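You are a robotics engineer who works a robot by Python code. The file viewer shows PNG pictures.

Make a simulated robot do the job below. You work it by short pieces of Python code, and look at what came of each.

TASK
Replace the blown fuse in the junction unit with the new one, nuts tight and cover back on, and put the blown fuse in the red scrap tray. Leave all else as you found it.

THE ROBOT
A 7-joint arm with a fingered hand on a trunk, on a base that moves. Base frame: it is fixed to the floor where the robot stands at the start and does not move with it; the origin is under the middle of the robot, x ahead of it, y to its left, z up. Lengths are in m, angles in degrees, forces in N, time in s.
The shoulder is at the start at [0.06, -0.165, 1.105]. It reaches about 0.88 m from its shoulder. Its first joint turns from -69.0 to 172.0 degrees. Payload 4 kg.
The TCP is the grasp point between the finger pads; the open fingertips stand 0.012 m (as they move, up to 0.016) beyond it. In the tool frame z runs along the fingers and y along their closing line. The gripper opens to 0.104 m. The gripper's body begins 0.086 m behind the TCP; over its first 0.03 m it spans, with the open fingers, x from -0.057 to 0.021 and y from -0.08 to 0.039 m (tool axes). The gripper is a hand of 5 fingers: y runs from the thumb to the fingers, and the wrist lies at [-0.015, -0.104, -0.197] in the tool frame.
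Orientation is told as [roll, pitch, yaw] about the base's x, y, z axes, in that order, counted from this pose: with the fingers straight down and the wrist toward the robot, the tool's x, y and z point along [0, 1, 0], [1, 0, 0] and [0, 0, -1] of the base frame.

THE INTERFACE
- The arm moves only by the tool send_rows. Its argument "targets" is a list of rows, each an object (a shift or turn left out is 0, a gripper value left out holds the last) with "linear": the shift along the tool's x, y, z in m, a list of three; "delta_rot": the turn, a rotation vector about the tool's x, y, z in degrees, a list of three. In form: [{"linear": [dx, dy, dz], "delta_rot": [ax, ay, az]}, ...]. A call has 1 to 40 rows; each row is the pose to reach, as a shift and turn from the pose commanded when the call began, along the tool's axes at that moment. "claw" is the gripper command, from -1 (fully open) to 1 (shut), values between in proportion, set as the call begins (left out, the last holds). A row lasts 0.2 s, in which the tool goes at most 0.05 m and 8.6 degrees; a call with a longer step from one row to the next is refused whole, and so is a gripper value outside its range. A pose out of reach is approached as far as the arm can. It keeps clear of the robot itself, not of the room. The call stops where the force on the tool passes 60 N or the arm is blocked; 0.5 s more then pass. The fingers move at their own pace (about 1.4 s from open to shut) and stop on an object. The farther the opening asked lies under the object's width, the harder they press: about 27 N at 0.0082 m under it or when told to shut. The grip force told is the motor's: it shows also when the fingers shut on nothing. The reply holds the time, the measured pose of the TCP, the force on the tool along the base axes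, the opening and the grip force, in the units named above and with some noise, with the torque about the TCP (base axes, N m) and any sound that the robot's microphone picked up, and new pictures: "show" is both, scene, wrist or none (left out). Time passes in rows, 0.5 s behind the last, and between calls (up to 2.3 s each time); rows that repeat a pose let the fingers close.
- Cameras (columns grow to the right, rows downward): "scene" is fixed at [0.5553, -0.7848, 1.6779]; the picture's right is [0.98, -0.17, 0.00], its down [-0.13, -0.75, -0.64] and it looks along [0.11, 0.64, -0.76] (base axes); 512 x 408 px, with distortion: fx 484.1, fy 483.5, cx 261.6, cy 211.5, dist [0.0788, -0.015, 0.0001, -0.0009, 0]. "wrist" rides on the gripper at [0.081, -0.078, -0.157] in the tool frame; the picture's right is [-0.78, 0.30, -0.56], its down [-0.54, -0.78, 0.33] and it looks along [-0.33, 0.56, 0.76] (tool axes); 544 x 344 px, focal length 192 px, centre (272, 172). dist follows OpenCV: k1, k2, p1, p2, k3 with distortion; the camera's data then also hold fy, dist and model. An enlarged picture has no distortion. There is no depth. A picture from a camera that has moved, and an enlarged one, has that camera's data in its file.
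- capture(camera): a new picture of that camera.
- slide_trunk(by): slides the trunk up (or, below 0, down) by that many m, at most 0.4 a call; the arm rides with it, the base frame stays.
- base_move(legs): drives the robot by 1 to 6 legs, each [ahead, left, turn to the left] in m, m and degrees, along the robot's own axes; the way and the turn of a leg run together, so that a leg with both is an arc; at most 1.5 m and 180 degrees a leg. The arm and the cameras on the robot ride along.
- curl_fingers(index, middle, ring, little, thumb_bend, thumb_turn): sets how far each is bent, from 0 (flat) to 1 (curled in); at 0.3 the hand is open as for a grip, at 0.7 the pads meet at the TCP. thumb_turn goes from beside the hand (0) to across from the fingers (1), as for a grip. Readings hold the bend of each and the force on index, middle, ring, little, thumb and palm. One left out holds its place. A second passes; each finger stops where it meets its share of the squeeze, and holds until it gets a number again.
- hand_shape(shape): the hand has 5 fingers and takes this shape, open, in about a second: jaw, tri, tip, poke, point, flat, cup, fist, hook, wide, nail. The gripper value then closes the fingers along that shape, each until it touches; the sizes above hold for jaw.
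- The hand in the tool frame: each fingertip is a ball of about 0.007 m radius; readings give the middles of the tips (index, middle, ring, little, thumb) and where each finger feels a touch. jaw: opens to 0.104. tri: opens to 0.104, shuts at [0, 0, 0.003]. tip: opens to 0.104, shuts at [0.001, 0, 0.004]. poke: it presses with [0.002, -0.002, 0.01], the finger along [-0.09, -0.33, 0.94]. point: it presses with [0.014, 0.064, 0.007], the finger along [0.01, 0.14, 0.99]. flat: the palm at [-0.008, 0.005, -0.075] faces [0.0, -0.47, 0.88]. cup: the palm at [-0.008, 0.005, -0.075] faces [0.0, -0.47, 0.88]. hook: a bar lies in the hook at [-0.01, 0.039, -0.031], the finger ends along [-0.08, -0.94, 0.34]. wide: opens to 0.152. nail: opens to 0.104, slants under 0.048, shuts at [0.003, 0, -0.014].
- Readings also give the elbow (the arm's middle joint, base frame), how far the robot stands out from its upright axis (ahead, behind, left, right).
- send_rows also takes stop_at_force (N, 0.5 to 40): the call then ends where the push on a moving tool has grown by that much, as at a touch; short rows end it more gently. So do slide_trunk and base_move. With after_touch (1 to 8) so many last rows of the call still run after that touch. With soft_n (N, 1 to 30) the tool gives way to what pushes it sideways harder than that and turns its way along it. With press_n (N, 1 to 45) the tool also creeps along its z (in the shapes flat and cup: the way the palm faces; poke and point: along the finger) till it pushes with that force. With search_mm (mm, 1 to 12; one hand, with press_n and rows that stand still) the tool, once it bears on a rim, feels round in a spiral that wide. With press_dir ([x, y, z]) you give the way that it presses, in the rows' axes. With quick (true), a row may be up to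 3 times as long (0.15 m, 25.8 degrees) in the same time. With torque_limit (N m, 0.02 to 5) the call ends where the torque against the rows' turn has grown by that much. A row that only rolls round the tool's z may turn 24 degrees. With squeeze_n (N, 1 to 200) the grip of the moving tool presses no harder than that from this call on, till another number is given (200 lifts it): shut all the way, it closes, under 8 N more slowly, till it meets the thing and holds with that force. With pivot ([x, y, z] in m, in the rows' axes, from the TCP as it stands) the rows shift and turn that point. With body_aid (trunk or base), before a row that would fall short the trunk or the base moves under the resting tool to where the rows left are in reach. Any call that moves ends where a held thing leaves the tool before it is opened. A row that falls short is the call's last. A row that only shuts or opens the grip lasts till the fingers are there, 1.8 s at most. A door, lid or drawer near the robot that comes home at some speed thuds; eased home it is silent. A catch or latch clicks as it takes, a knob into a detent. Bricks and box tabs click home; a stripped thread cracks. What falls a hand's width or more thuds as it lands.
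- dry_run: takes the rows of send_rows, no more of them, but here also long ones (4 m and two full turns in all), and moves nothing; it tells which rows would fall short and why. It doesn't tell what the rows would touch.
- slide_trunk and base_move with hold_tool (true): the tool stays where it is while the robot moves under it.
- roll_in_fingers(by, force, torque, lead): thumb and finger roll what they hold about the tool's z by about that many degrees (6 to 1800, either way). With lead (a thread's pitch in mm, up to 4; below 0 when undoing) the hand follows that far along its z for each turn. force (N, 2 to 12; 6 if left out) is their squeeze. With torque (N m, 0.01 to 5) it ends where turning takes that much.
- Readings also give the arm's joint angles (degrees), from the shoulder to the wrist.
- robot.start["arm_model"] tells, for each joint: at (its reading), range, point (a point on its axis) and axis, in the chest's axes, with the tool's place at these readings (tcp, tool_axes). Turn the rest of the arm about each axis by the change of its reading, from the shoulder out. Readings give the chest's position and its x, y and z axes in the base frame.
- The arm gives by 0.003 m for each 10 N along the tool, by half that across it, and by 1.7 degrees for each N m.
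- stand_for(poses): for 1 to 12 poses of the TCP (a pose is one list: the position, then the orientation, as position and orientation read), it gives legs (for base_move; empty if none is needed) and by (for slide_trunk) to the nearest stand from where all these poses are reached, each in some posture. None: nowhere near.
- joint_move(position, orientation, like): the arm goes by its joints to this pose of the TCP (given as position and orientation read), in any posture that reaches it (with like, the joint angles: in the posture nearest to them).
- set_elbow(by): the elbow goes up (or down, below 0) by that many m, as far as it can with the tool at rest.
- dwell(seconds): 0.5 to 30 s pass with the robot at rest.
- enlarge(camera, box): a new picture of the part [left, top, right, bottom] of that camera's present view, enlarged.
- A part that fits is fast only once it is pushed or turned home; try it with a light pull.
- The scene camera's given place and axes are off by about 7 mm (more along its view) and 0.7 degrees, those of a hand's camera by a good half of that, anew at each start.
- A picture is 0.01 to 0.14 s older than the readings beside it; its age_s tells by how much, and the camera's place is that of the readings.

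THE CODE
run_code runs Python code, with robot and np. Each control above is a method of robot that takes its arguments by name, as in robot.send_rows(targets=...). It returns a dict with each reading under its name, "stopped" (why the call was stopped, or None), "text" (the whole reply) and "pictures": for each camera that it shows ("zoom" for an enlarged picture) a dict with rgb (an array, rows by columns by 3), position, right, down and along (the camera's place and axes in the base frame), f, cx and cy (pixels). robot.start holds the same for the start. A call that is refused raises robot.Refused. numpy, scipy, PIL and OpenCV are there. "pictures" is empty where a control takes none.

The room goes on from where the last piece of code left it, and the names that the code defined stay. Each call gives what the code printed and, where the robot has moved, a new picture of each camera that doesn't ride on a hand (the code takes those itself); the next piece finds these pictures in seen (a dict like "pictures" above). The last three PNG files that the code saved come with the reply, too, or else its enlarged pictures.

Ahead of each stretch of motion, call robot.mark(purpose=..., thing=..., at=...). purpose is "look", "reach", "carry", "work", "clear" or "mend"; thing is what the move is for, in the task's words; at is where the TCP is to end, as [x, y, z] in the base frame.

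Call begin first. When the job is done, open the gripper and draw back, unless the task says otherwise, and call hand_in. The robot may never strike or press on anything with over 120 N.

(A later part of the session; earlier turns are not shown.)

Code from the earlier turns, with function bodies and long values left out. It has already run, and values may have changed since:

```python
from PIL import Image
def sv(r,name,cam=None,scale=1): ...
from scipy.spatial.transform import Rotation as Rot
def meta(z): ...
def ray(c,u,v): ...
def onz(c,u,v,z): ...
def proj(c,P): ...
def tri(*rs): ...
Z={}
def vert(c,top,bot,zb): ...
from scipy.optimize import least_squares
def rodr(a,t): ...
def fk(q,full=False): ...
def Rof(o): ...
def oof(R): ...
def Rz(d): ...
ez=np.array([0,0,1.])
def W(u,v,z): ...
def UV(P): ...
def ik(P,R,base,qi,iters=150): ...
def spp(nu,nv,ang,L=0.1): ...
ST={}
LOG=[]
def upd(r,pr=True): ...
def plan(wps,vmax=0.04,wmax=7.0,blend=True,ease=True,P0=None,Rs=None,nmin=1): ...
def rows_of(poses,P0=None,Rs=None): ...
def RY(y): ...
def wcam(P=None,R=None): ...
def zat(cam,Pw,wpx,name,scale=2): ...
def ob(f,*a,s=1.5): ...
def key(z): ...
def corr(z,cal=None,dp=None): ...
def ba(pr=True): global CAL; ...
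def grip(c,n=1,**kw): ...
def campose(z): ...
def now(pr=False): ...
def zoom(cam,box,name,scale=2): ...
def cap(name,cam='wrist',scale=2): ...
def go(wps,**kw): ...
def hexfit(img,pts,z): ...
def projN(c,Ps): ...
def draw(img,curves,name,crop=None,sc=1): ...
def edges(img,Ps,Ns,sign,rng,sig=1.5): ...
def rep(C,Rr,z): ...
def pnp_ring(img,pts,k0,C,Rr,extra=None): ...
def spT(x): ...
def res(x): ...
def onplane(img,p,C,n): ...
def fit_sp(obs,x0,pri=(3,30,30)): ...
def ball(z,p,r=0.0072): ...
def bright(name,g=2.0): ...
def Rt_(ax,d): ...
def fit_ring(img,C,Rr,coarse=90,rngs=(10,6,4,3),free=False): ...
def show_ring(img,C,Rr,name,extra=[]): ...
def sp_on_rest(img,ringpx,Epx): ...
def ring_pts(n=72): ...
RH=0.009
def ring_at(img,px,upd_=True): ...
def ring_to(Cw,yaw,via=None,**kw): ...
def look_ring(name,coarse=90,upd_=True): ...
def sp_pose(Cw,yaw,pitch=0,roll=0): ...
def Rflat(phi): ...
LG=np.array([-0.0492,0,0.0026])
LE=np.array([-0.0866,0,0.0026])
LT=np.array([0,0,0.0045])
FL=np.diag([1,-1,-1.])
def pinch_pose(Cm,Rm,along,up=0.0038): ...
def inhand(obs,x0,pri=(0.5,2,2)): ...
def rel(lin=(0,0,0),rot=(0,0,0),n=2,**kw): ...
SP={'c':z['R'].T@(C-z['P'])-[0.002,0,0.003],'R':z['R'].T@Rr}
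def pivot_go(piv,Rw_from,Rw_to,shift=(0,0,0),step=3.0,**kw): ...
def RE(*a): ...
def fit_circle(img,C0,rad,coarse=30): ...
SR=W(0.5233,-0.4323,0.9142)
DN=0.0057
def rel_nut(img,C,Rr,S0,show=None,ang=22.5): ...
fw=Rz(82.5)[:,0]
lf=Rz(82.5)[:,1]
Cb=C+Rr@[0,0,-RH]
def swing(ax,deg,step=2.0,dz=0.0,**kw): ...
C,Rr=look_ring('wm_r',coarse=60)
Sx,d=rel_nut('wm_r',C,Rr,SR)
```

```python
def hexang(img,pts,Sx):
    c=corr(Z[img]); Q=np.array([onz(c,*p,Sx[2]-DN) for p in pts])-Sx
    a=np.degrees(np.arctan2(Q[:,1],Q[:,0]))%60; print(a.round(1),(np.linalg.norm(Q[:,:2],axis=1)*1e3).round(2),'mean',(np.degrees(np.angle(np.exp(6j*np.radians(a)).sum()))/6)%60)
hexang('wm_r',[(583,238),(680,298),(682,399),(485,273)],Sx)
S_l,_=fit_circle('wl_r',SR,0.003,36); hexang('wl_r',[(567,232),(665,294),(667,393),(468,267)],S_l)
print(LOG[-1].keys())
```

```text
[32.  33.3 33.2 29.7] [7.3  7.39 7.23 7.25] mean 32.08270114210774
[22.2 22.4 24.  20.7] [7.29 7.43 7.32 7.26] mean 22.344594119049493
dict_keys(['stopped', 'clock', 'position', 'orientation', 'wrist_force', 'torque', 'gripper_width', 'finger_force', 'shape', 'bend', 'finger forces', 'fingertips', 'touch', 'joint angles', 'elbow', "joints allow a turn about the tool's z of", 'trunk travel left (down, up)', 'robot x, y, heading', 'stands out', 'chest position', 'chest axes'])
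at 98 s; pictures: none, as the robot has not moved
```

```python
def swing(ax,deg,step=2.0,dz=0.0,dr=0.0,**kw):
    P,R=now(); n=max(1,int(np.ceil(abs(deg)/step))); ps=[]; u_=(P-ax).copy();u_[2]=0;u_/=np.linalg.norm(u_)
    for i in range(1,n+1):
        Rd=Rz(deg*i/n); k=min(1,2*i/n); ps.append((ax+Rd@(P-ax+u_*dr*k)+[0,0,dz*k],Rd@R))
    r=upd(robot.send_rows(targets=rows_of(ps),**kw)); F=np.array(r.get('mean force',r['wrist_force'])); P2=np.array(r['position'])
    u_=(P2-ax);u_[2]=0;u_/=np.linalg.norm(u_)
    print('   ',r['finger forces'],r['fingertips'][0],r['fingertips'][4],'torque on nut',round(-(np.cross(P2-ax,F)[2]+r['torque'][2]),2),'radial',round(F@u_,1),'yaw change',round(oof(ST['R'])[2]-oof(R)[2],1)); return r
r=swing(Sx,14,step=2.5,dr=0.001,stop_at_force=15)
C,Rr=look_ring('wn_r',coarse=48); Sx,d=rel_nut('wn_r',C,Rr,SR,'o1',ang=46)
```

```text
t 99.5 P [0.6505, -0.35, 0.897] uv [ 0.5261 -0.5185  0.897 ] o [-1.4, 2.3, 15.3] F [-0.9, 0.0, -0.4] T [0.02, 0.05, -0.04] w 0.0057 ff 14.1 stop None
    ['touch: [[0.0029, 0.0046, -0.0103], -, -, -, [0.0004, -0.0088, -0.0081]]', "joints allow a turn about the tool's z of: [0.0, 0.0]"]
    [15.2, 0.0, 0.0, 0.0, 12.9, 0.1] [0.0045, 0.0092, -0.0134] [0.0023, -0.0146, -0.0146] torque on nut 0.11 radial -0.3 yaw change 14.2
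fit 0.36 ring uv [ 0.5222 -0.4338  0.9121] rpy(handle frame) [ -7.1  -1.  107.9] tool [ 0.0856 -0.0057 -0.018 ]
stud [ 0.5228 -0.4337  0.9142] 2.97 ring bottom rel. nut top: fwd 0.0 left -0.5 up -5.3
at 100 s; pictures: scene, wn_r.png, o1.png
```

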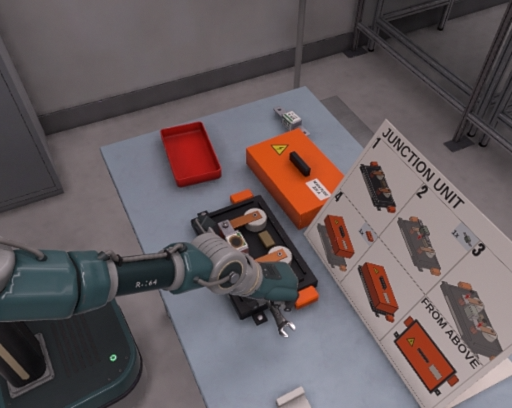

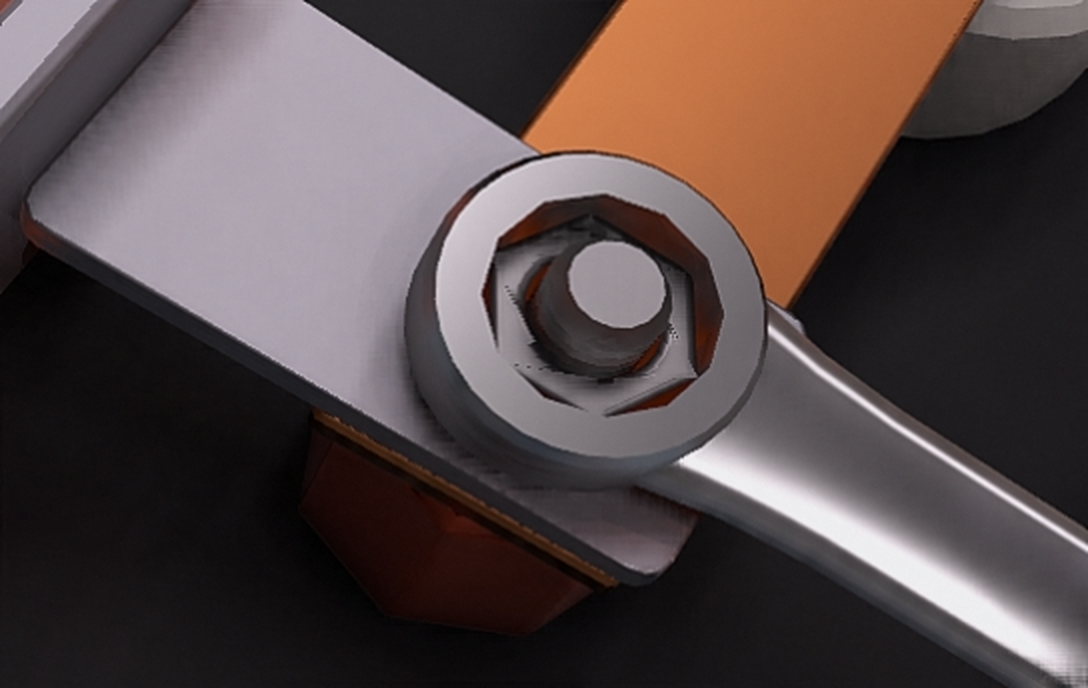

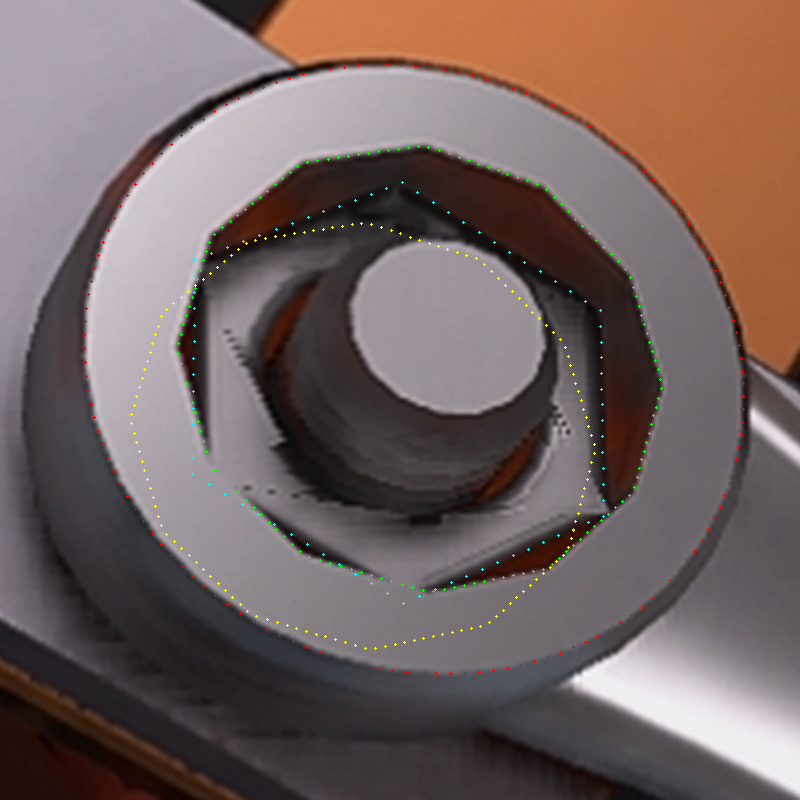

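```python
print(ST['r']['joint angles'])
z=Z['wn_r']; SP.update(c=z['R'].T@(C-z['P']),R=z['R'].T@Rr)
robot.mark(purpose='carry',thing='spanner to the left nut',at=W(0.438,-0.33,0.905).round(4).tolist())
Cb=C+Rr@[0,0,-0.004]
P,R=now()
Rd=RE(-1,-0.5,107.9)@Rr.T
P1=Cb+Rd@(P-Cb); R1=Rd@R
Rh_=Rot.from_rotvec(0.6*Rot.from_matrix(Rd).as_rotvec()).as_matrix()
ps=[(Cb+Rh_@(P-Cb)+[0,0,0.0005],Rh_@R)]+[(P1+[0,0,h],R1) for h in (0.002,0.0045,0.008,0.013,0.019,0.024)]
r=upd(robot.send_rows(targets=rows_of(ps),stop_at_force=4)); print(r['finger forces'],r['fingertips'])
C,Rr=look_ring('wo_r',coarse=90)
zoom('wrist',[225,172,335,241],'wo_f')
```

```text
[20.5, 96.1, -51.5, 98.3, 76.5, -25.1, 20.1]
t 101.4 P [0.6491, -0.351, 0.9108] uv [ 0.5245 -0.5191  0.9108] o [-2.3, 8.5, 15.6] F [0.6, -0.5, -0.4] T [0.01, 0.0, -0.01] w 0.0049 ff 14.4 stop stopped in row 7: the force on the tool changed by as much as was asked; the commanded pose now lies on the row's line, as far along as the tool got
    ['touch: [[0.0034, 0.0037, -0.0079], -, -, -, [-0.0007, -0.0088, -0.0068]]', "joints allow a turn about the tool's z of: [170.0, -160.0]", "stopped in row 7: the force on the tool changed by as much as was asked; the commanded pose now lies on the row's line, as far along as the tool got"]
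[14.3, 0.0, 0.0, 0.0, 12.5, 0.0] [[0.0045, 0.0092, -0.0134], [-0.0078, -0.0028, -0.0578], [-0.0257, -0.0059, -0.0653], [-0.0364, -0.0056, -0.0709], [0.0029, -0.0139, -0.0143]]
fit 0.28 ring uv [ 0.5234 -0.4321  0.9144] rpy(handle frame) [ -1.6   5.8 106.3] tool [ 0.0869 -0.0033 -0.0075]
at 101 s; pictures: scene, wo_r.png, wo_f.png
```

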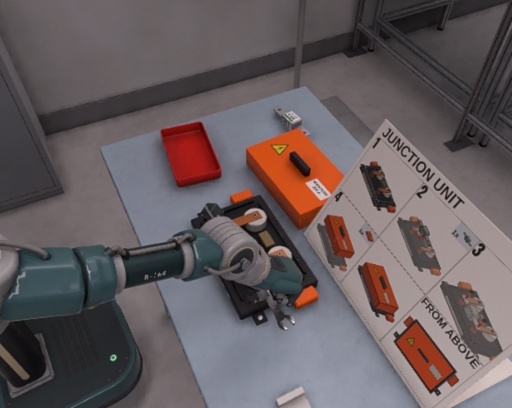

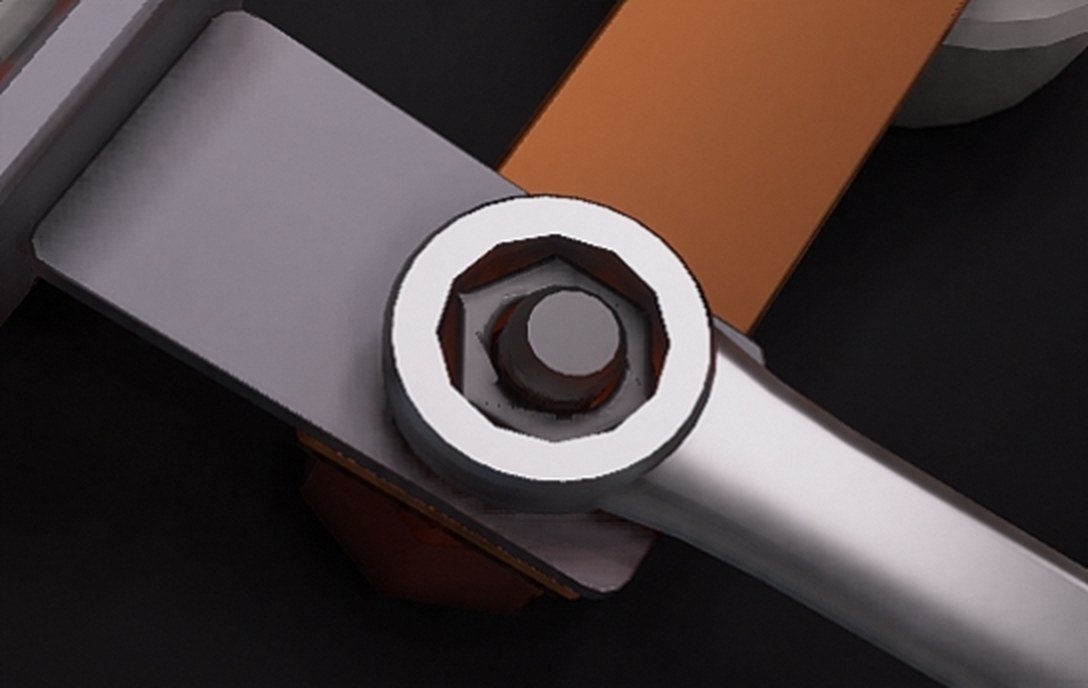

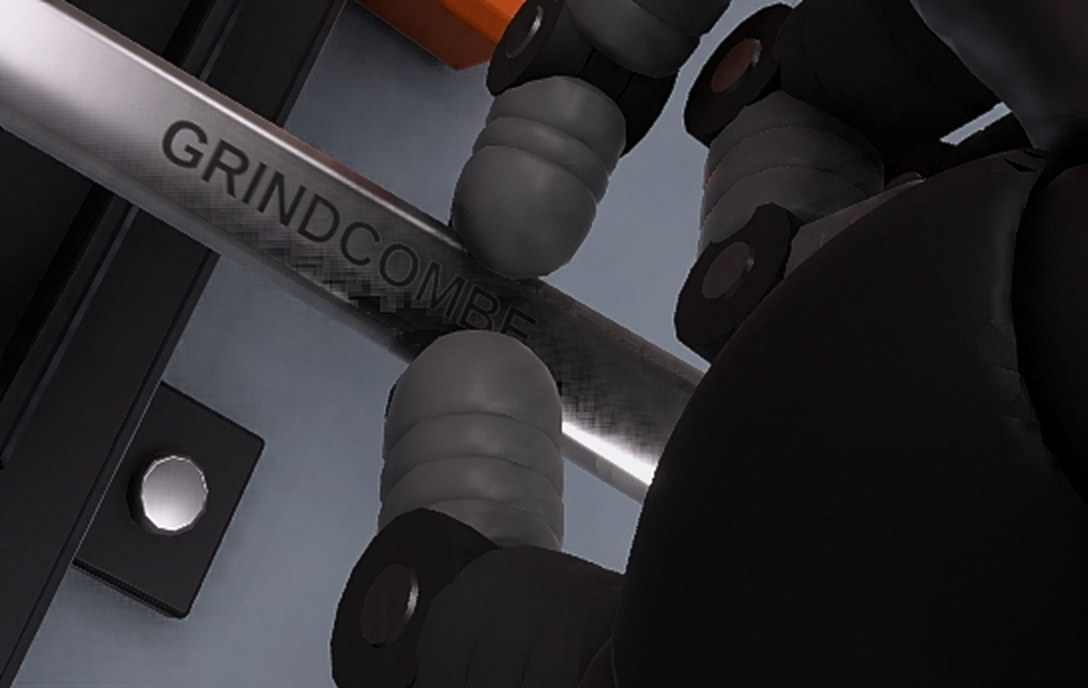

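```python
P,R=now()
Cb=C+Rr@[0,0,-0.007]; ax_=Rr[:,1].copy(); ax_[2]=0; ax_/=np.linalg.norm(ax_)
def rotp(Pp,piv,ax,deg):
    Rd=Rot.from_rotvec(ax*np.radians(deg)).as_matrix(); return (piv+Rd@(Pp[0]-piv),Rd@Pp[1])
ps=[rotp((P,R),Cb,ax_,-a) for a in (2.5,5,6.8)]
base=ps[-1]; pin=base[0]+base[1]@[0.002,-0.002,-0.008]
for a,h in ((2.5,0),(5,0.0007),(7,0.0015)):
    p=rotp(base,pin,ax_,-a); ps.append((p[0]+[0,0,h],p[1]))
r=upd(robot.send_rows(targets=rows_of(ps))); print(r['finger forces'],r['fingertips'])
C,Rr=look_ring('wp_r',coarse=90); Sx,d=rel_nut('wp_r',C,Rr,SR)
zoom('wrist',[225,172,335,241],'wp_f')
```

```text
t 103.1 P [0.6494, -0.3486, 0.9016] uv [ 0.5255 -0.5169  0.9016] o [11.5, 8.5, 17.5] F [-0.2, 0.5, -1.5] T [-0.06, 0.05, -0.06] w 0.005 ff 14.0 stop None
    ['touch: [[0.0071, 0.0041, -0.0099], -, -, -, [0.0, -0.0083, -0.0066]]', "joints allow a turn about the tool's z of: [180.0, -90.0]"]
[17.6, 0.1, 0.0, 0.1, 11.0, 0.1] [[0.0047, 0.0083, -0.0124], [-0.0078, -0.0028, -0.0578], [-0.0257, -0.0059, -0.0653], [-0.0364, -0.0056, -0.0709], [0.0034, -0.0128, -0.0142]]
fit 0.22 ring uv [ 0.522  -0.432   0.9146] rpy(handle frame) [ -5.9   3.2 107.9] tool [ 0.0856 -0.0034  0.0047]
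stud [ 0.5234 -0.4318  0.9142] 2.98 ring bottom rel. nut top: fwd -0.7 left 0.5 up -2.8
at 103 s; pictures: scene, wp_r.png, wp_f.png
```

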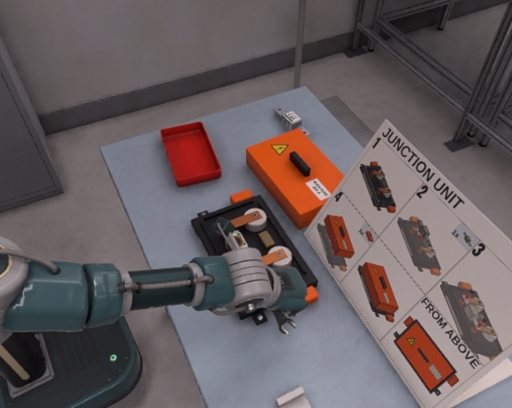

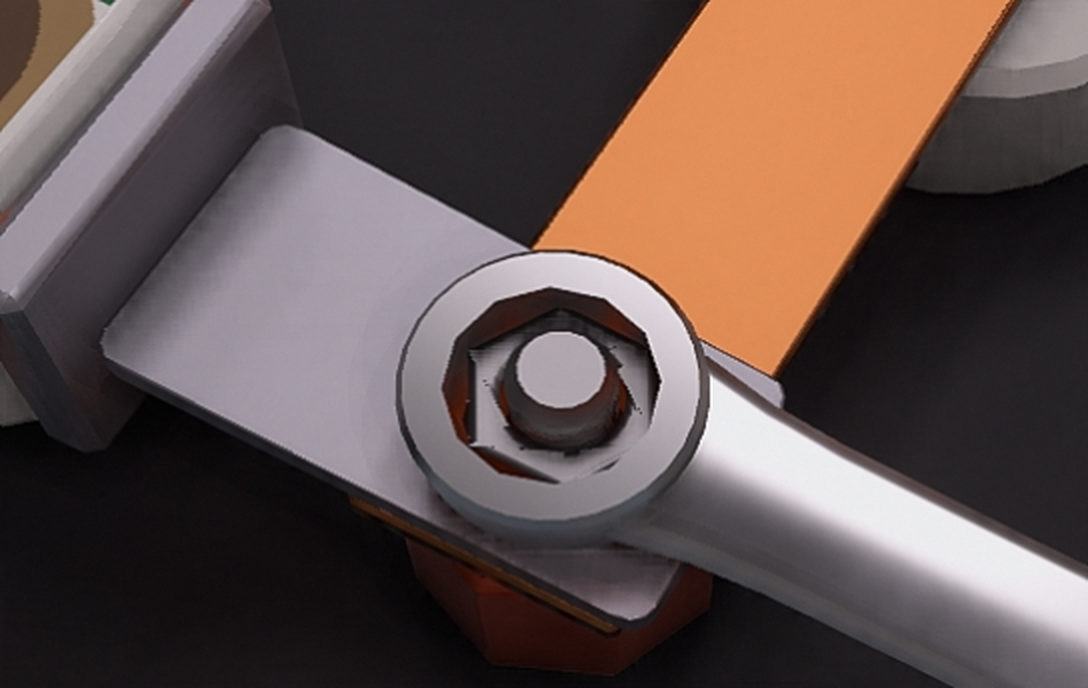

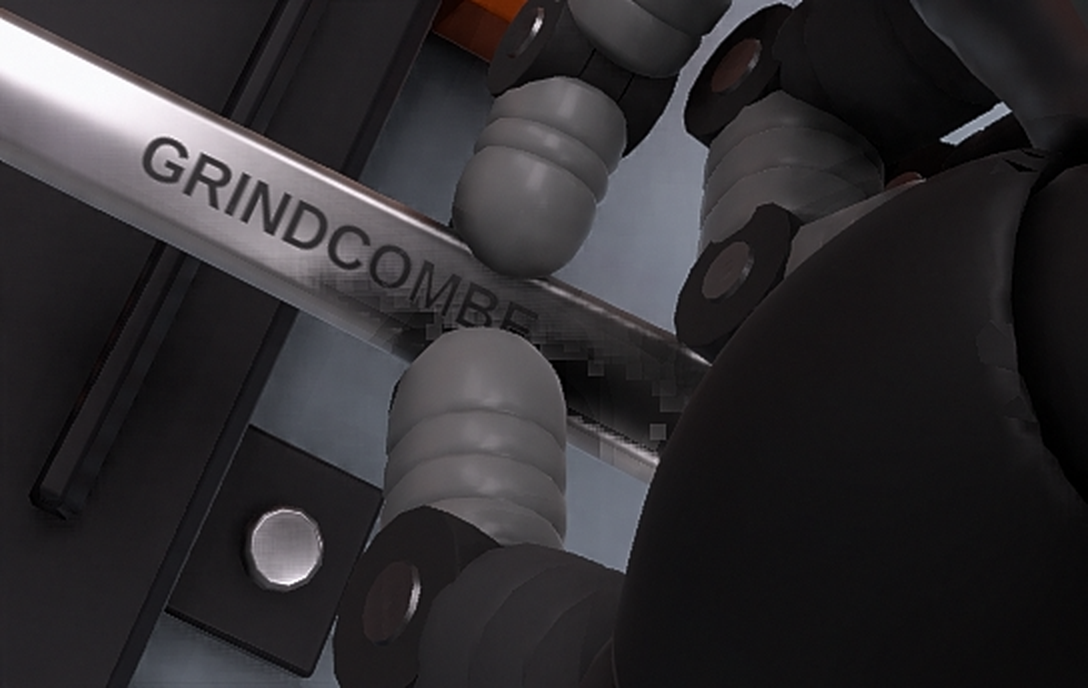

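```python
def hand_fit(rimg,himg,Gpx,Epx):
    z=Z[rimg]; C,Rr,e=fit_ring(rimg,*RINGS[rimg],coarse=0,rngs=(4,3)); q=projN(corr(z),C[None])[0]
    x0=np.r_[C-0.0045*Rr[:,2],Rot.from_matrix(Rr).as_euler('xyz',degrees=True)]
    obs=[(himg,LG,Gpx)]+([(himg,LE,Epx)] if Epx else [])
    def rr(x):
        Cm,R=spT(x); return np.r_[np.concatenate([proj(corr(Z[i]),Cm+R@np.array(p))-q_ for i,p,q_ in obs+[(rimg,LT,q)]]),(x[3:]-x0[3:])/[0.3,0.7,1],(x[2]-x0[2])/0.0004]
    s=least_squares(rr,x0,x_scale=[1e-3]*3+[1]*3); Cm,R=spT(s.x)
    a=(z['R'].T@(Cm-z['P']))[0]-0.003
    print(s.x[3:].round(1),s.fun.round(1),'\n mid',z['R'].T@(Cm+R@[-a,0,0]-z['P']),'thumb edge',z['R'].T@(Cm+R@[-a,0.0068,0]-z['P']),'index edge',z['R'].T@(Cm+R@[-a,-0.0068,0]-z['P']),'in-hand rpy',Rot.from_matrix(FL@z['R'].T@R).as_euler('xyz',degrees=True).round(1))
    return Cm,R
RINGS={'wp_r':(C,Rr)}
Cm,Rm=hand_fit('wp_r','wp_f',(165,159),(523,325))
bn=bright('wp_f'); t=np.linspace(0.04,0.11,80)[:,None]; ft=np.array(ST['r']['fingertips'])
draw(bn,[(Cm-t*Rm[:,0]+0.0068*Rm[:,1],'lime'),(Cm-t*Rm[:,0]-0.0068*Rm[:,1],'lime')]+[(ball(Z['wp_f'],ft[i]),'red') for i in (0,4)],'o1')
zoom('wrist',[255,185,300,214],'wp_z',scale=2); bn=bright('wp_z',2.2); Image.fromarray(Z[bn]['rgb']).save('wp_z.png')
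```

```text
[ -5.9   2.9 107.4] [ 3.3 -2.1 -0.3  1.9 -2.1  0.   0.1 -2.6 -0.9 -3.6] 
 mid [ 0.0055 -0.0022 -0.0102] thumb edge [ 0.0051 -0.0088 -0.0085] index edge [ 0.0059  0.0043 -0.0118] in-hand rpy [-14.6  14.3  -0.3]
at 103 s; pictures: o1.png, wp_z.png
```

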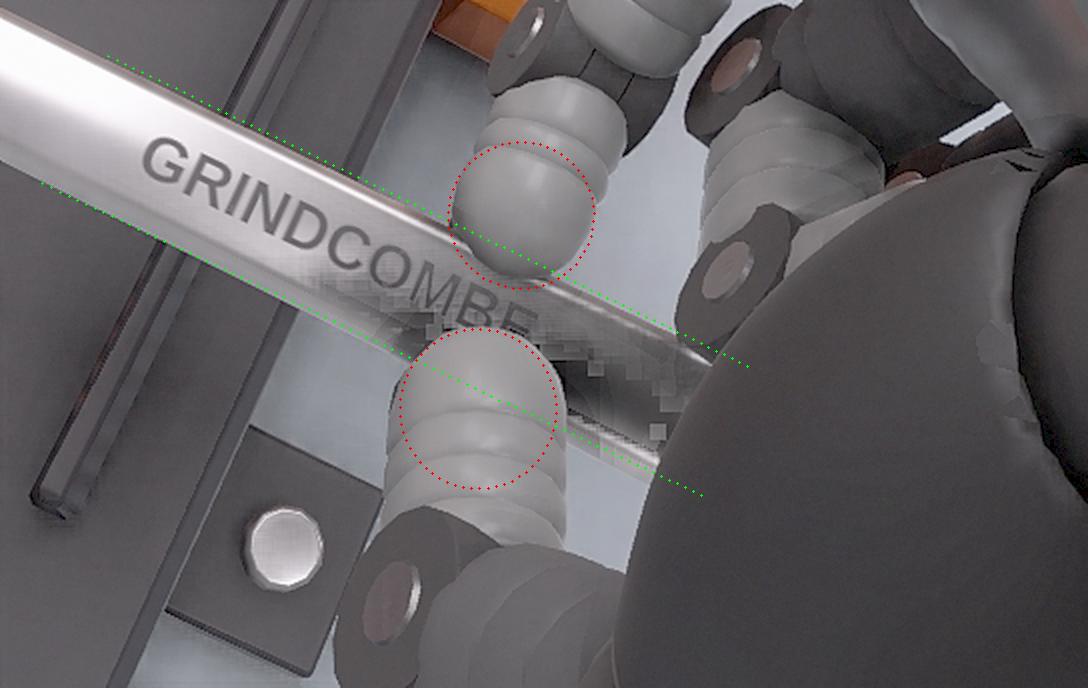

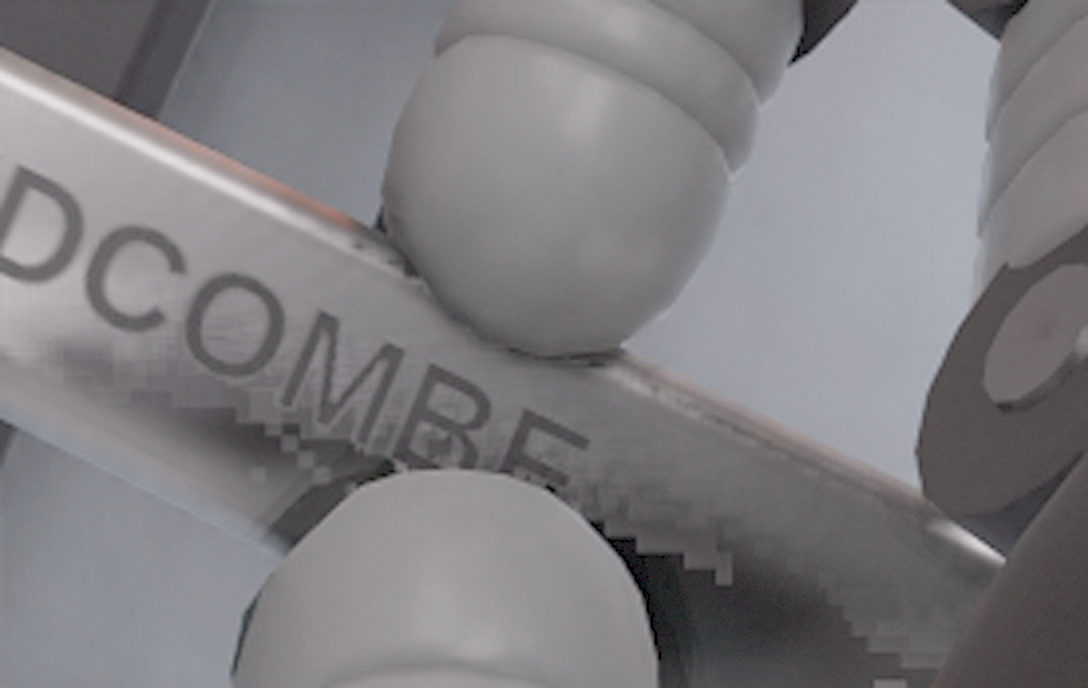

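```python
print(ST['r']['joint angles'])
P,R=now()
fw=Rr[:,0].copy();fw[2]=0;fw/=np.linalg.norm(fw); lf=np.cross(ez,fw)
pin=P+R@[0.003,-0.002,-0.0095]; Pt=C+Rr@[-0.0073,0,-0.008]
ps=[]
for k,(a,ro,pu) in enumerate([(1.5,2.5,0.0006),(3.5,4.5,0.0012),(6,4.5,0.0012),(9,4.5,0.0012),(12,4.5,0.0012),(15,4.5,0.0012)]):
    Rp=Rot.from_rotvec(-lf*np.radians(a)).as_matrix(); pn=Pt+Rp@(pin-Pt)+fw*pu
    Rn=Rot.from_rotvec(-lf*np.radians(a*0.2)).as_matrix()@Rot.from_rotvec(Rr[:,0]*np.radians(ro)).as_matrix()@R
    ps.append((pn-Rn@[0.003,-0.002,-0.0095],Rn))
r=upd(robot.send_rows(targets=rows_of(ps),stop_at_force=7)); print(r['finger forces'],r['fingertips'],r['joint angles'])
P,R=now(); Cp=C+[0,0,0.002]; SP.update(c=R.T@(Cp-P),R=R.T@RE(-2,-11,108))
C,Rr=look_ring('wq_r',coarse=60); Sx,d=rel_nut('wq_r',C,Rr,SR)
zoom('wrist',[225,172,335,241],'wq_f')
```

```text
[23.1, 92.5, -49.3, 87.2, 111.4, -36.5, -9.7]
t 105.2 P [0.6486, -0.3473, 0.8863] uv [ 0.5251 -0.5154  0.8863] o [14.6, 12.9, 18.1] F [0.7, -0.4, 0.9] T [-0.02, 0.05, -0.02] w 0.0047 ff 14.1 stop stopped in row 6: the force on the tool changed by as much as was asked; the commanded pose now lies on the row's line, as far along as the tool got
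    ['touch: [[0.0034, 0.0033, -0.0109], -, -, -, [-0.0002, -0.0083, -0.0069]]', "joints allow a turn about the tool's z of: [170.0, -80.0]", "stopped in row 6: the force on the tool changed by as much as was asked; the commanded pose now lies on the row's line, as far along as the tool got"]
[17.1, 0.0, 0.0, 0.0, 14.4, 0.0] [[0.0038, 0.0083, -0.0144], [-0.0078, -0.0028, -0.0578], [-0.0257, -0.0059, -0.0653], [-0.0364, -0.0056, -0.0709], [0.0027, -0.014, -0.0143]] [23.9, 87.8, -47.5, 81.6, 111.0, -44.2, -10.5]
fit 0.22 ring uv [ 0.5233 -0.4343  0.9136] rpy(handle frame) [ -4.  -10.3 106.6] tool [ 0.0864 -0.0049 -0.0059]
stud [ 0.5238 -0.4331  0.9142] 2.97 ring bottom rel. nut top: fwd 0.4 left -0.1 up -3.8
at 105 s; pictures: scene, wq_r.png, wq_f.png
```

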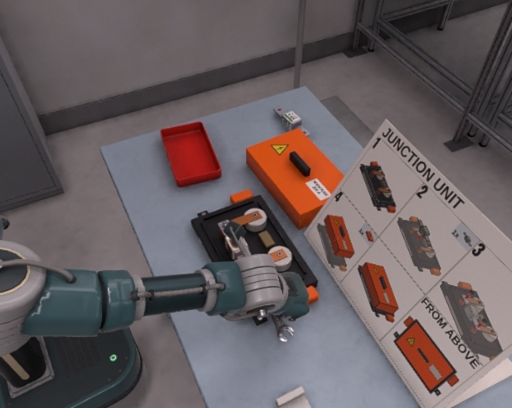

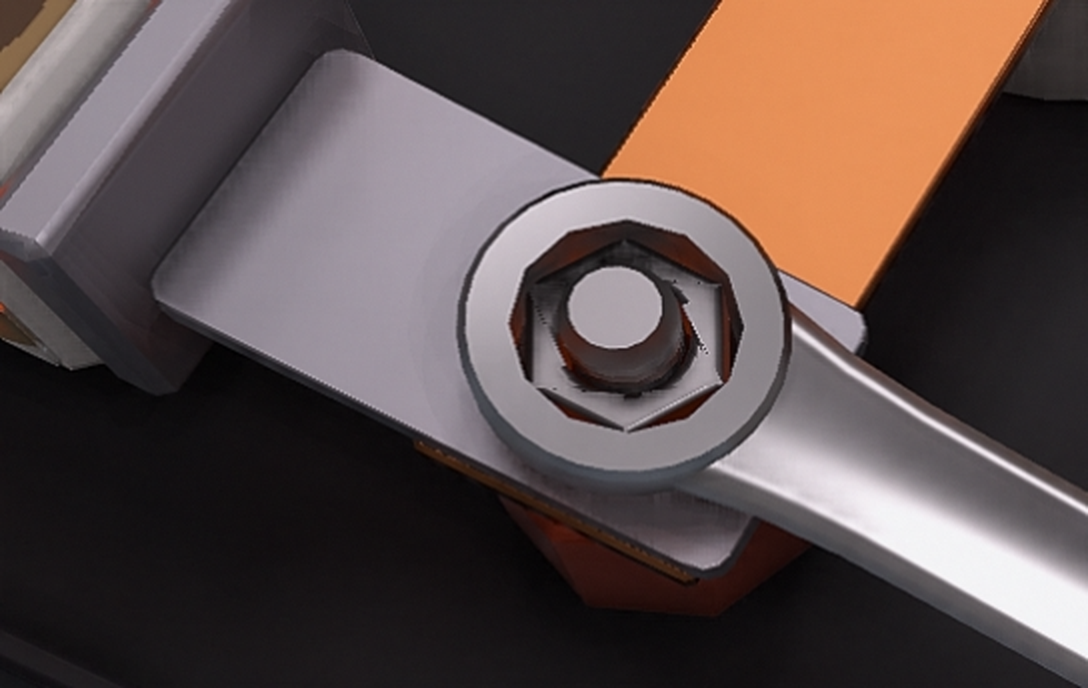

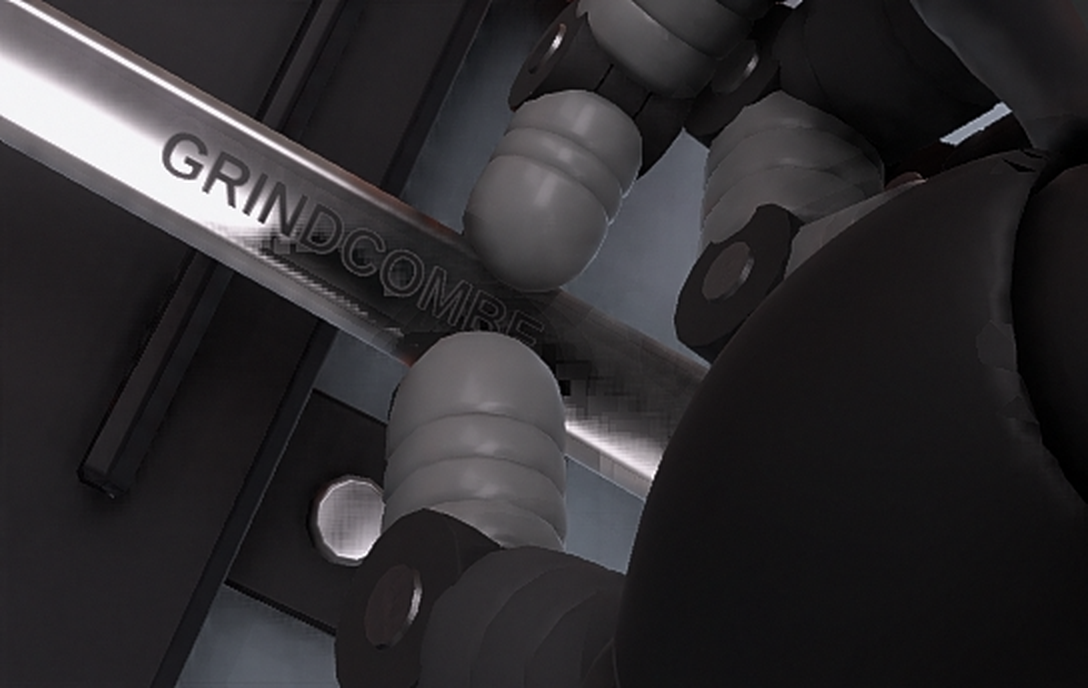

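```python
P,R=now()
fw=Rr[:,0].copy();fw[2]=0;fw/=np.linalg.norm(fw); lf=np.cross(ez,fw)
PINL=np.array([0.003,-0.002,-0.009]); pin=P+R@PINL
ps=[]
for ro,pu in [(-3,0),(-6.5,-0.0005),(-10,-0.001),(-12,-0.0012)]:
    Rn=Rot.from_rotvec(Rr[:,0]*np.radians(ro)).as_matrix()@R; ps.append((pin+Rr[:,0]*pu+[0,0,0.001]-Rn@PINL,Rn))
r=upd(robot.send_rows(targets=rows_of(ps))); print(r['finger forces'],r['fingertips'],r['joint angles'])
P,R=now(); SP.update(c=R.T@(C-P),R=R.T@Rr)
C,Rr=look_ring('wr_r',coarse=60); Sx,d=rel_nut('wr_r',C,Rr,SR)
def ih(): print('in-hand rpy',Rot.from_matrix(FL@SP['R']).as_euler('xyz',degrees=True).round(1))
ih()
zoom('wrist',[225,172,335,241],'wr_f')
```

```text
t 106.2 P [0.6486, -0.348, 0.8874] uv [ 0.5249 -0.5161  0.8874] o [14.0, 1.2, 15.8] F [-0.7, 2.0, 1.1] T [0.0, 0.08, 0.01] w 0.0041 ff 13.9 stop None
    ['touch: [[0.002, 0.0038, -0.0084], -, -, -, [0.0001, -0.0084, -0.0069]]', "joints allow a turn about the tool's z of: [0.0, -100.0]"]
[22.1, 0.1, 0.0, 0.0, 14.7, 0.1] [[0.0044, 0.0091, -0.0119], [-0.0078, -0.0028, -0.0578], [-0.0257, -0.0059, -0.0653], [-0.0364, -0.0056, -0.0709], [0.0039, -0.0144, -0.0156]] [19.3, 94.4, -53.5, 88.1, 129.5, -23.3, -24.4]
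fit 0.43 ring uv [ 0.5224 -0.4334  0.9134] rpy(handle frame) [ -5.1 -10.2 106. ] tool [ 0.0863 -0.0036 -0.005 ]
stud [ 0.523  -0.4322  0.9142] 2.97 ring bottom rel. nut top: fwd 0.4 left -0.2 up -3.9
in-hand rpy [-5.1  3.8  1.2]
at 106 s; pictures: scene, wr_r.png, wr_f.png
```

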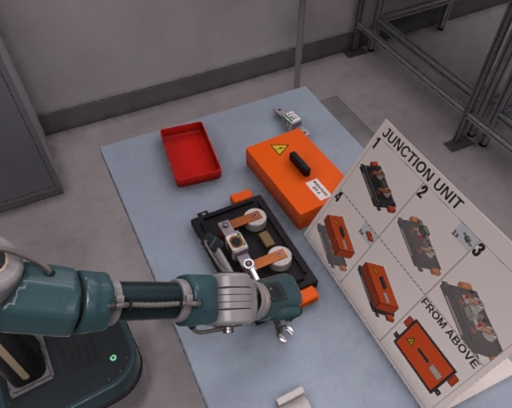

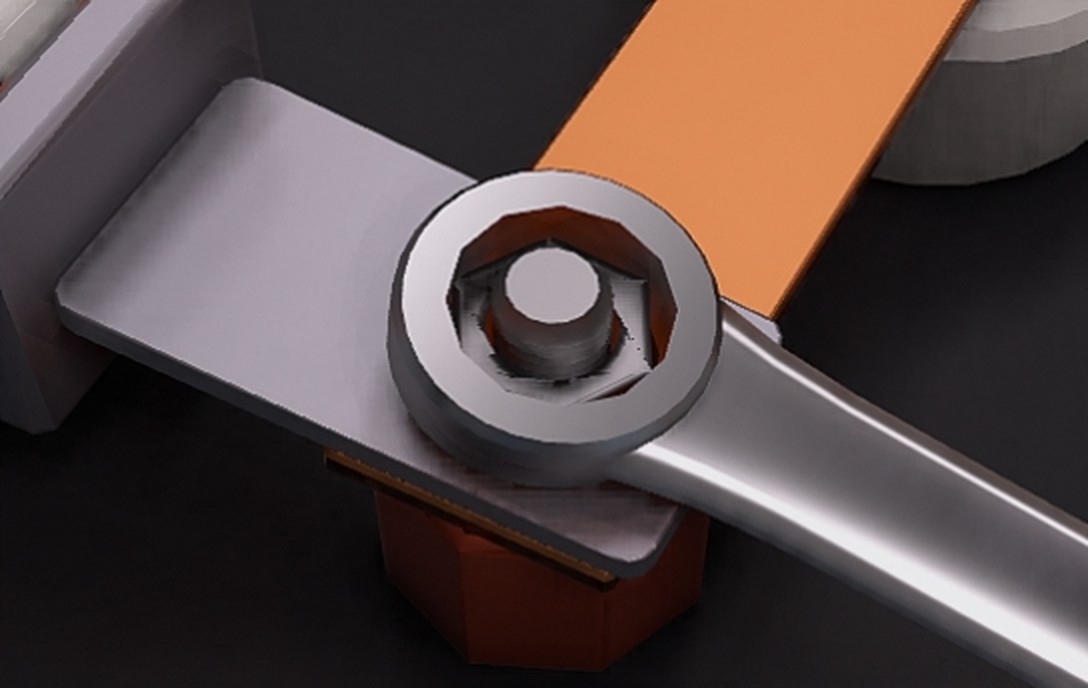

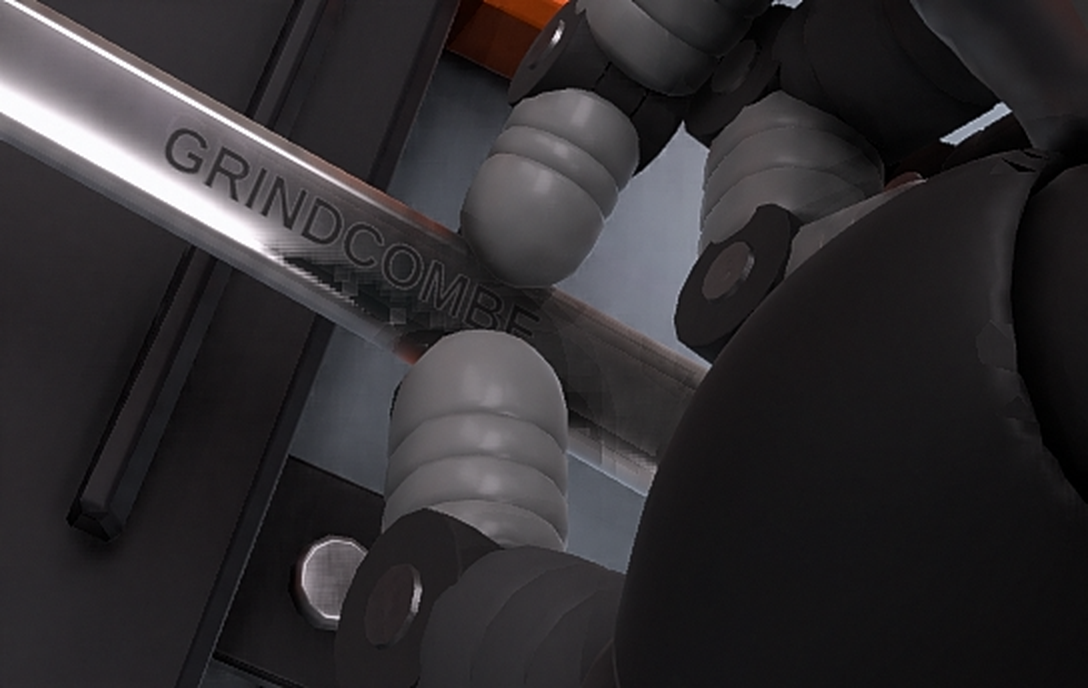

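```python
def seesaw(piv,lf,angs,frac,shift=None,**kw):
    """turn the spanner about piv (axis lf, + = nose down); the hand follows by frac of that turn"""
    P,R=now(); pin=P+R@PINL; ps=[]
    for i,a in enumerate(angs):
        Rp=Rot.from_rotvec(lf*np.radians(a)).as_matrix(); pn=piv+Rp@(pin-piv)+(0 if shift is None else shift[i])
        Rn=Rot.from_rotvec(lf*np.radians(a*frac)).as_matrix()@R; ps.append((pn-Rn@PINL,Rn))
    r=upd(robot.send_rows(targets=rows_of(ps),**kw)); print('   ',r['finger forces'],r['fingertips'][0],r['fingertips'][4],r['joint angles']); return r
Pn=C+Rr@[0.0073,0,-0.008]
r=seesaw(Pn,lf,[2,5,8,11,14,17,20],0.8,stop_at_force=6)
P,R=now(); SP.update(c=SP['c']+[0,0,0.005])
C,Rr=look_ring('ws_r',coarse=90); Sx,d=rel_nut('ws_r',C,Rr,SR); ih()
```

```text
t 108.1 P [0.6494, -0.3491, 0.9187] uv [ 0.5253 -0.5173  0.9187] o [-2.1, 0.9, 15.6] F [-1.6, 3.8, -3.0] T [-0.07, 0.0, -0.05] w 0.0037 ff 14.1 stop None
    ['touch: [[0.0025, 0.004, -0.0091], -, -, -, [-0.0004, -0.0088, -0.0063]]', "joints allow a turn about the tool's z of: [0.0, 0.0]"]
    [17.5, 0.0, 0.0, 0.1, 11.9, 0.1] [0.0044, 0.0084, -0.0128] [0.0021, -0.0142, -0.0143] [11.3, 100.7, -43.6, 101.0, 76.4, -22.2, 23.2]
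fit 0.19 ring uv [ 0.5218 -0.43    0.9163] rpy(handle frame) [ -9.4  11.8 107. ] tool [ 0.0864 -0.0047 -0.0004]
stud [ 0.5239 -0.4316  0.9142] 3.0 ring bottom rel. nut top: fwd -0.2 left 0.6 up -0.9
in-hand rpy [-10.4   9.6   1.3]
at 108 s; pictures: scene, ws_r.png
```

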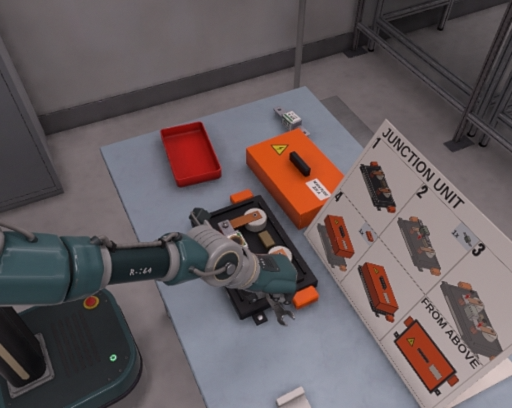

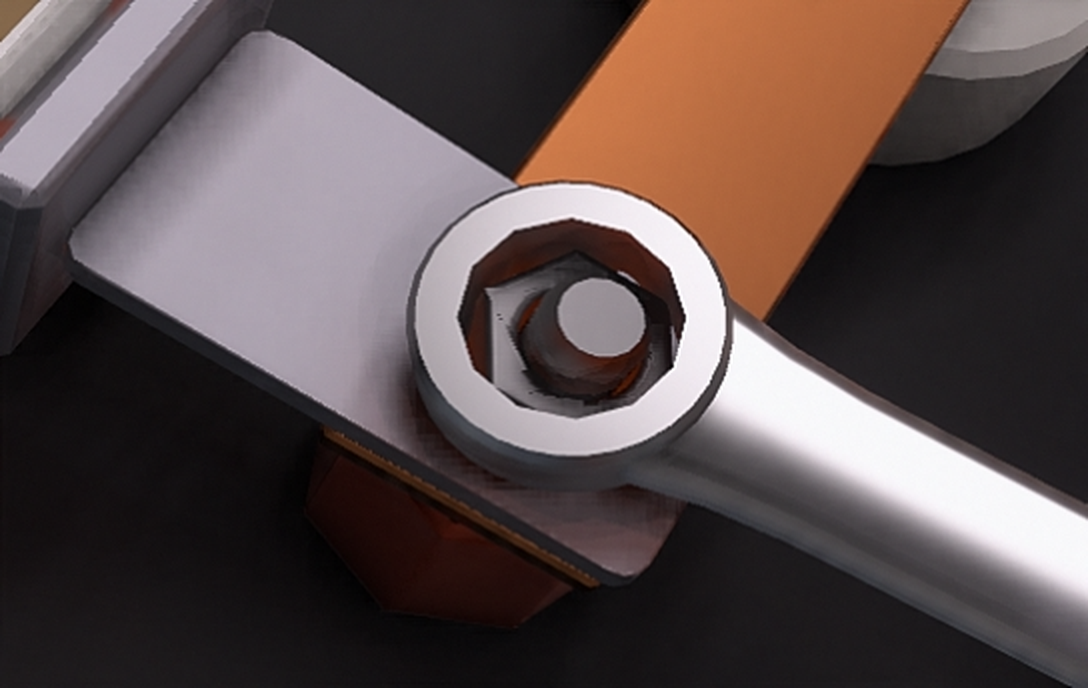

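```python
P,R=now(); pin=P+R@PINL; ps=[]
for f,l,a,h in [(0.0008,0.0,0,-0.0005),(0.0016,0.0003,1,-0.001),(0.002,0.0005,3.5,-0.002),(0.0018,0.0005,6.5,-0.003),(0.0012,0.0005,9.5,-0.003),(0.0008,0.0005,12,-0.002)]:
    Rn=Rot.from_rotvec(-lf*np.radians(a)).as_matrix()@R; ps.append((pin+f*fw+l*lf+[0,0,h]-Rn@PINL,Rn))
r=upd(robot.send_rows(targets=rows_of(ps))); print(r['finger forces'],r['fingertips'],r['joint angles'])
C,Rr=look_ring('wt_r',coarse=120); Sx,d=rel_nut('wt_r',C,Rr,SR); ih()
zoom('wrist',[225,172,335,241],'wt_f')
```

```text
t 110.2 P [0.6474, -0.3469, 0.9175] uv [ 0.524  -0.5147  0.9175] o [9.8, 1.1, 15.6] F [2.3, -2.8, -2.1] T [-0.04, 0.05, -0.06] w 0.0037 ff 14.2 stop None
    ['touch: [[0.0046, 0.0041, -0.0086], -, -, -, [-0.0005, -0.0092, -0.0071]]', "joints allow a turn about the tool's z of: [0.0, 0.0]"]
[16.8, 0.0, 0.0, 0.0, 11.7, 0.1] [[0.0044, 0.0084, -0.0128], [-0.0078, -0.0028, -0.0578], [-0.0257, -0.0059, -0.0653], [-0.0364, -0.0056, -0.0709], [0.0019, -0.0131, -0.0136]] [17.5, 98.9, -49.7, 94.1, 115.8, -22.4, -10.4]
fit 0.37 ring uv [ 0.5212 -0.4306  0.9168] rpy(handle frame) [-11.5  11.3 107.8] tool [ 0.0824 -0.0054  0.0149]
stud [ 0.5238 -0.4318  0.9142] 2.99 ring bottom rel. nut top: fwd -0.5 left 0.7 up -0.3
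in-hand rpy [-12.4  21.1   2.2]
at 110 s; pictures: scene, wt_r.png, wt_f.png
```

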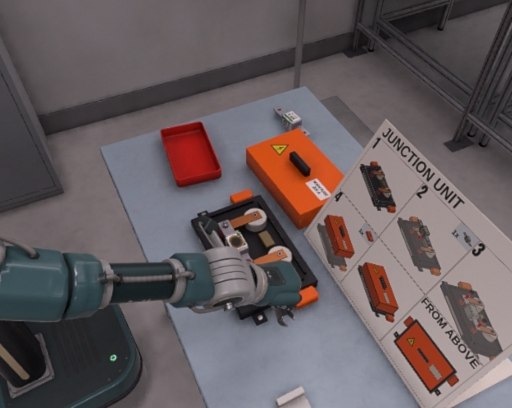

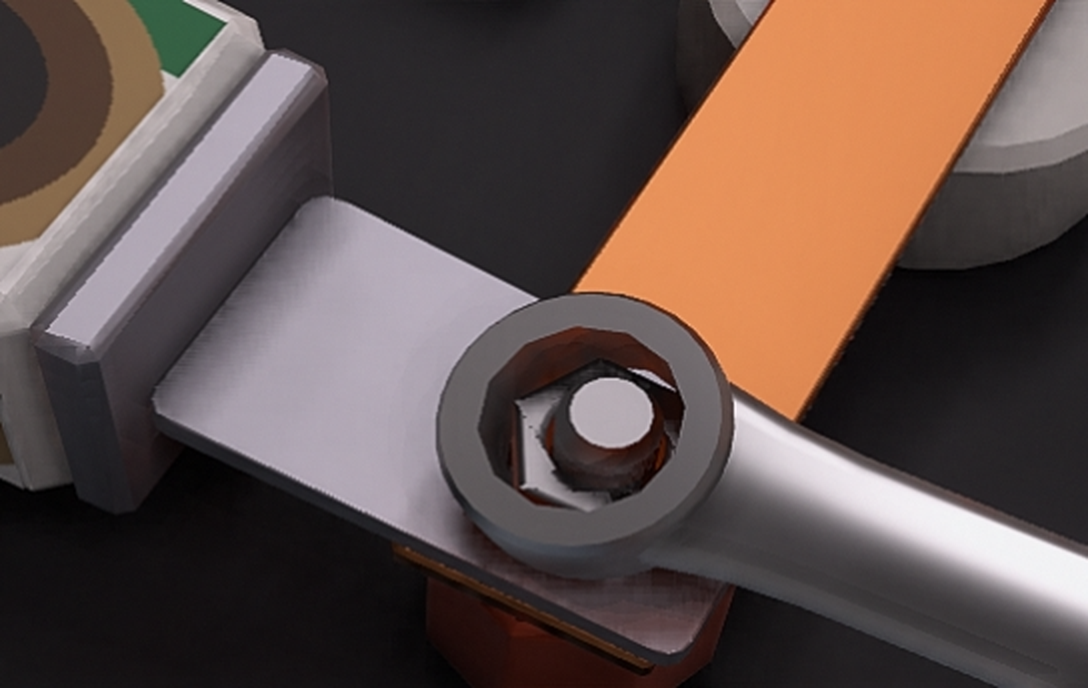

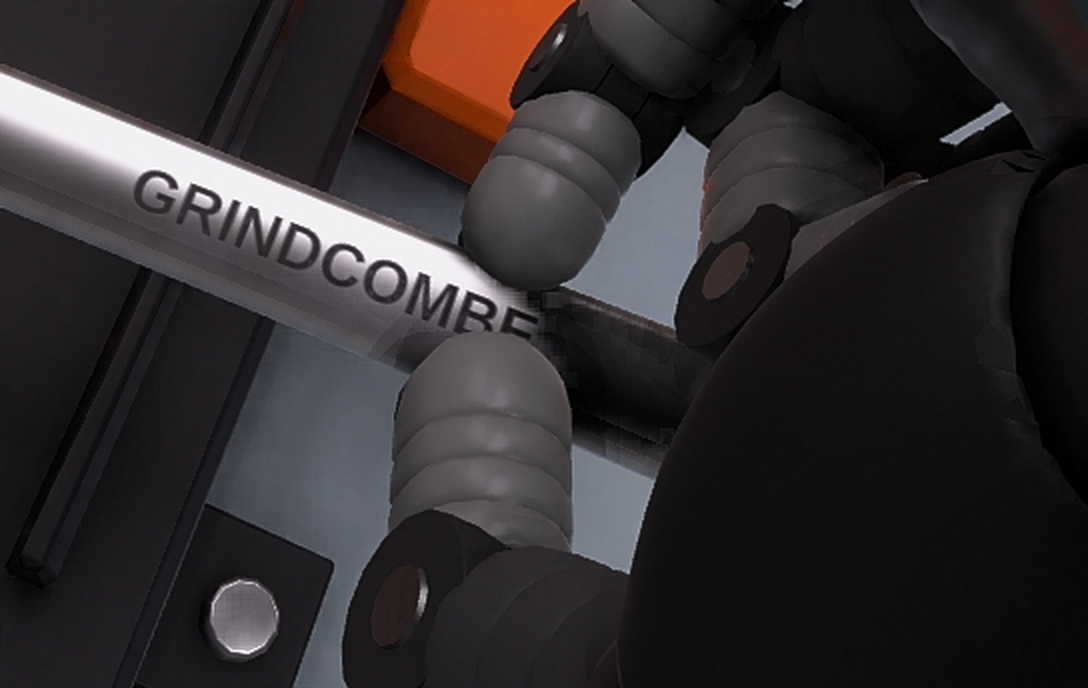

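```python
P,R=now(); pin=P+R@PINL; ps=[]
for a,h,f in [(3,0.0005,-0.0004),(6.5,0.002,-0.0004),(10,0.0035,-0.0002),(13.5,0.005,0),(17,0.007,0)]:
    Rn=Rot.from_rotvec(lf*np.radians(a)).as_matrix()@R; ps.append((pin+f*fw+[0,0,h]-Rn@PINL,Rn))
r=upd(robot.send_rows(targets=rows_of(ps))); print(r['finger forces'],r['fingertips'],r['joint angles'])
P,R=now(); SP.update(c=R.T@(C+[0,0,0.003]-P),R=R.T@RE(-10,13,107.5))
C,Rr=look_ring('wu_r',coarse=120); Sx,d=rel_nut('wu_r',C,Rr,SR); ih()
zoom('wrist',[225,172,335,241],'wu_f')
```

```text
t 112.1 P [0.6497, -0.3466, 0.9239] uv [ 0.5263 -0.515   0.9239] o [-6.7, 0.7, 15.3] F [-0.7, 1.4, -2.0] T [-0.02, 0.0, -0.05] w 0.004 ff 14.1 stop None
    ['touch: [[0.0028, 0.0028, -0.0103], -, -, -, [-0.0004, -0.0085, -0.0069]]', "joints allow a turn about the tool's z of: [160.0, 0.0]"]
[16.9, 0.1, 0.0, 0.1, 13.3, 0.1] [[0.0044, 0.0084, -0.0128], [-0.0078, -0.0028, -0.0578], [-0.0257, -0.0059, -0.0653], [-0.0364, -0.0056, -0.0709], [0.0027, -0.0142, -0.0148]] [8.2, 101.6, -40.5, 104.2, 62.2, -24.8, 36.0]
fit 0.25 ring uv [ 0.5201 -0.4295  0.9175] rpy(handle frame) [-10.9  16.1 107.3] tool [ 0.0861 -0.0064 -0.0012]
stud [ 0.5232 -0.432   0.9142] 2.99 ring bottom rel. nut top: fwd 0.2 left 1.3 up 0.5
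in-hand rpy [-11.9   9.5   2.1]
at 112 s; pictures: scene, wu_r.png, wu_f.png
```

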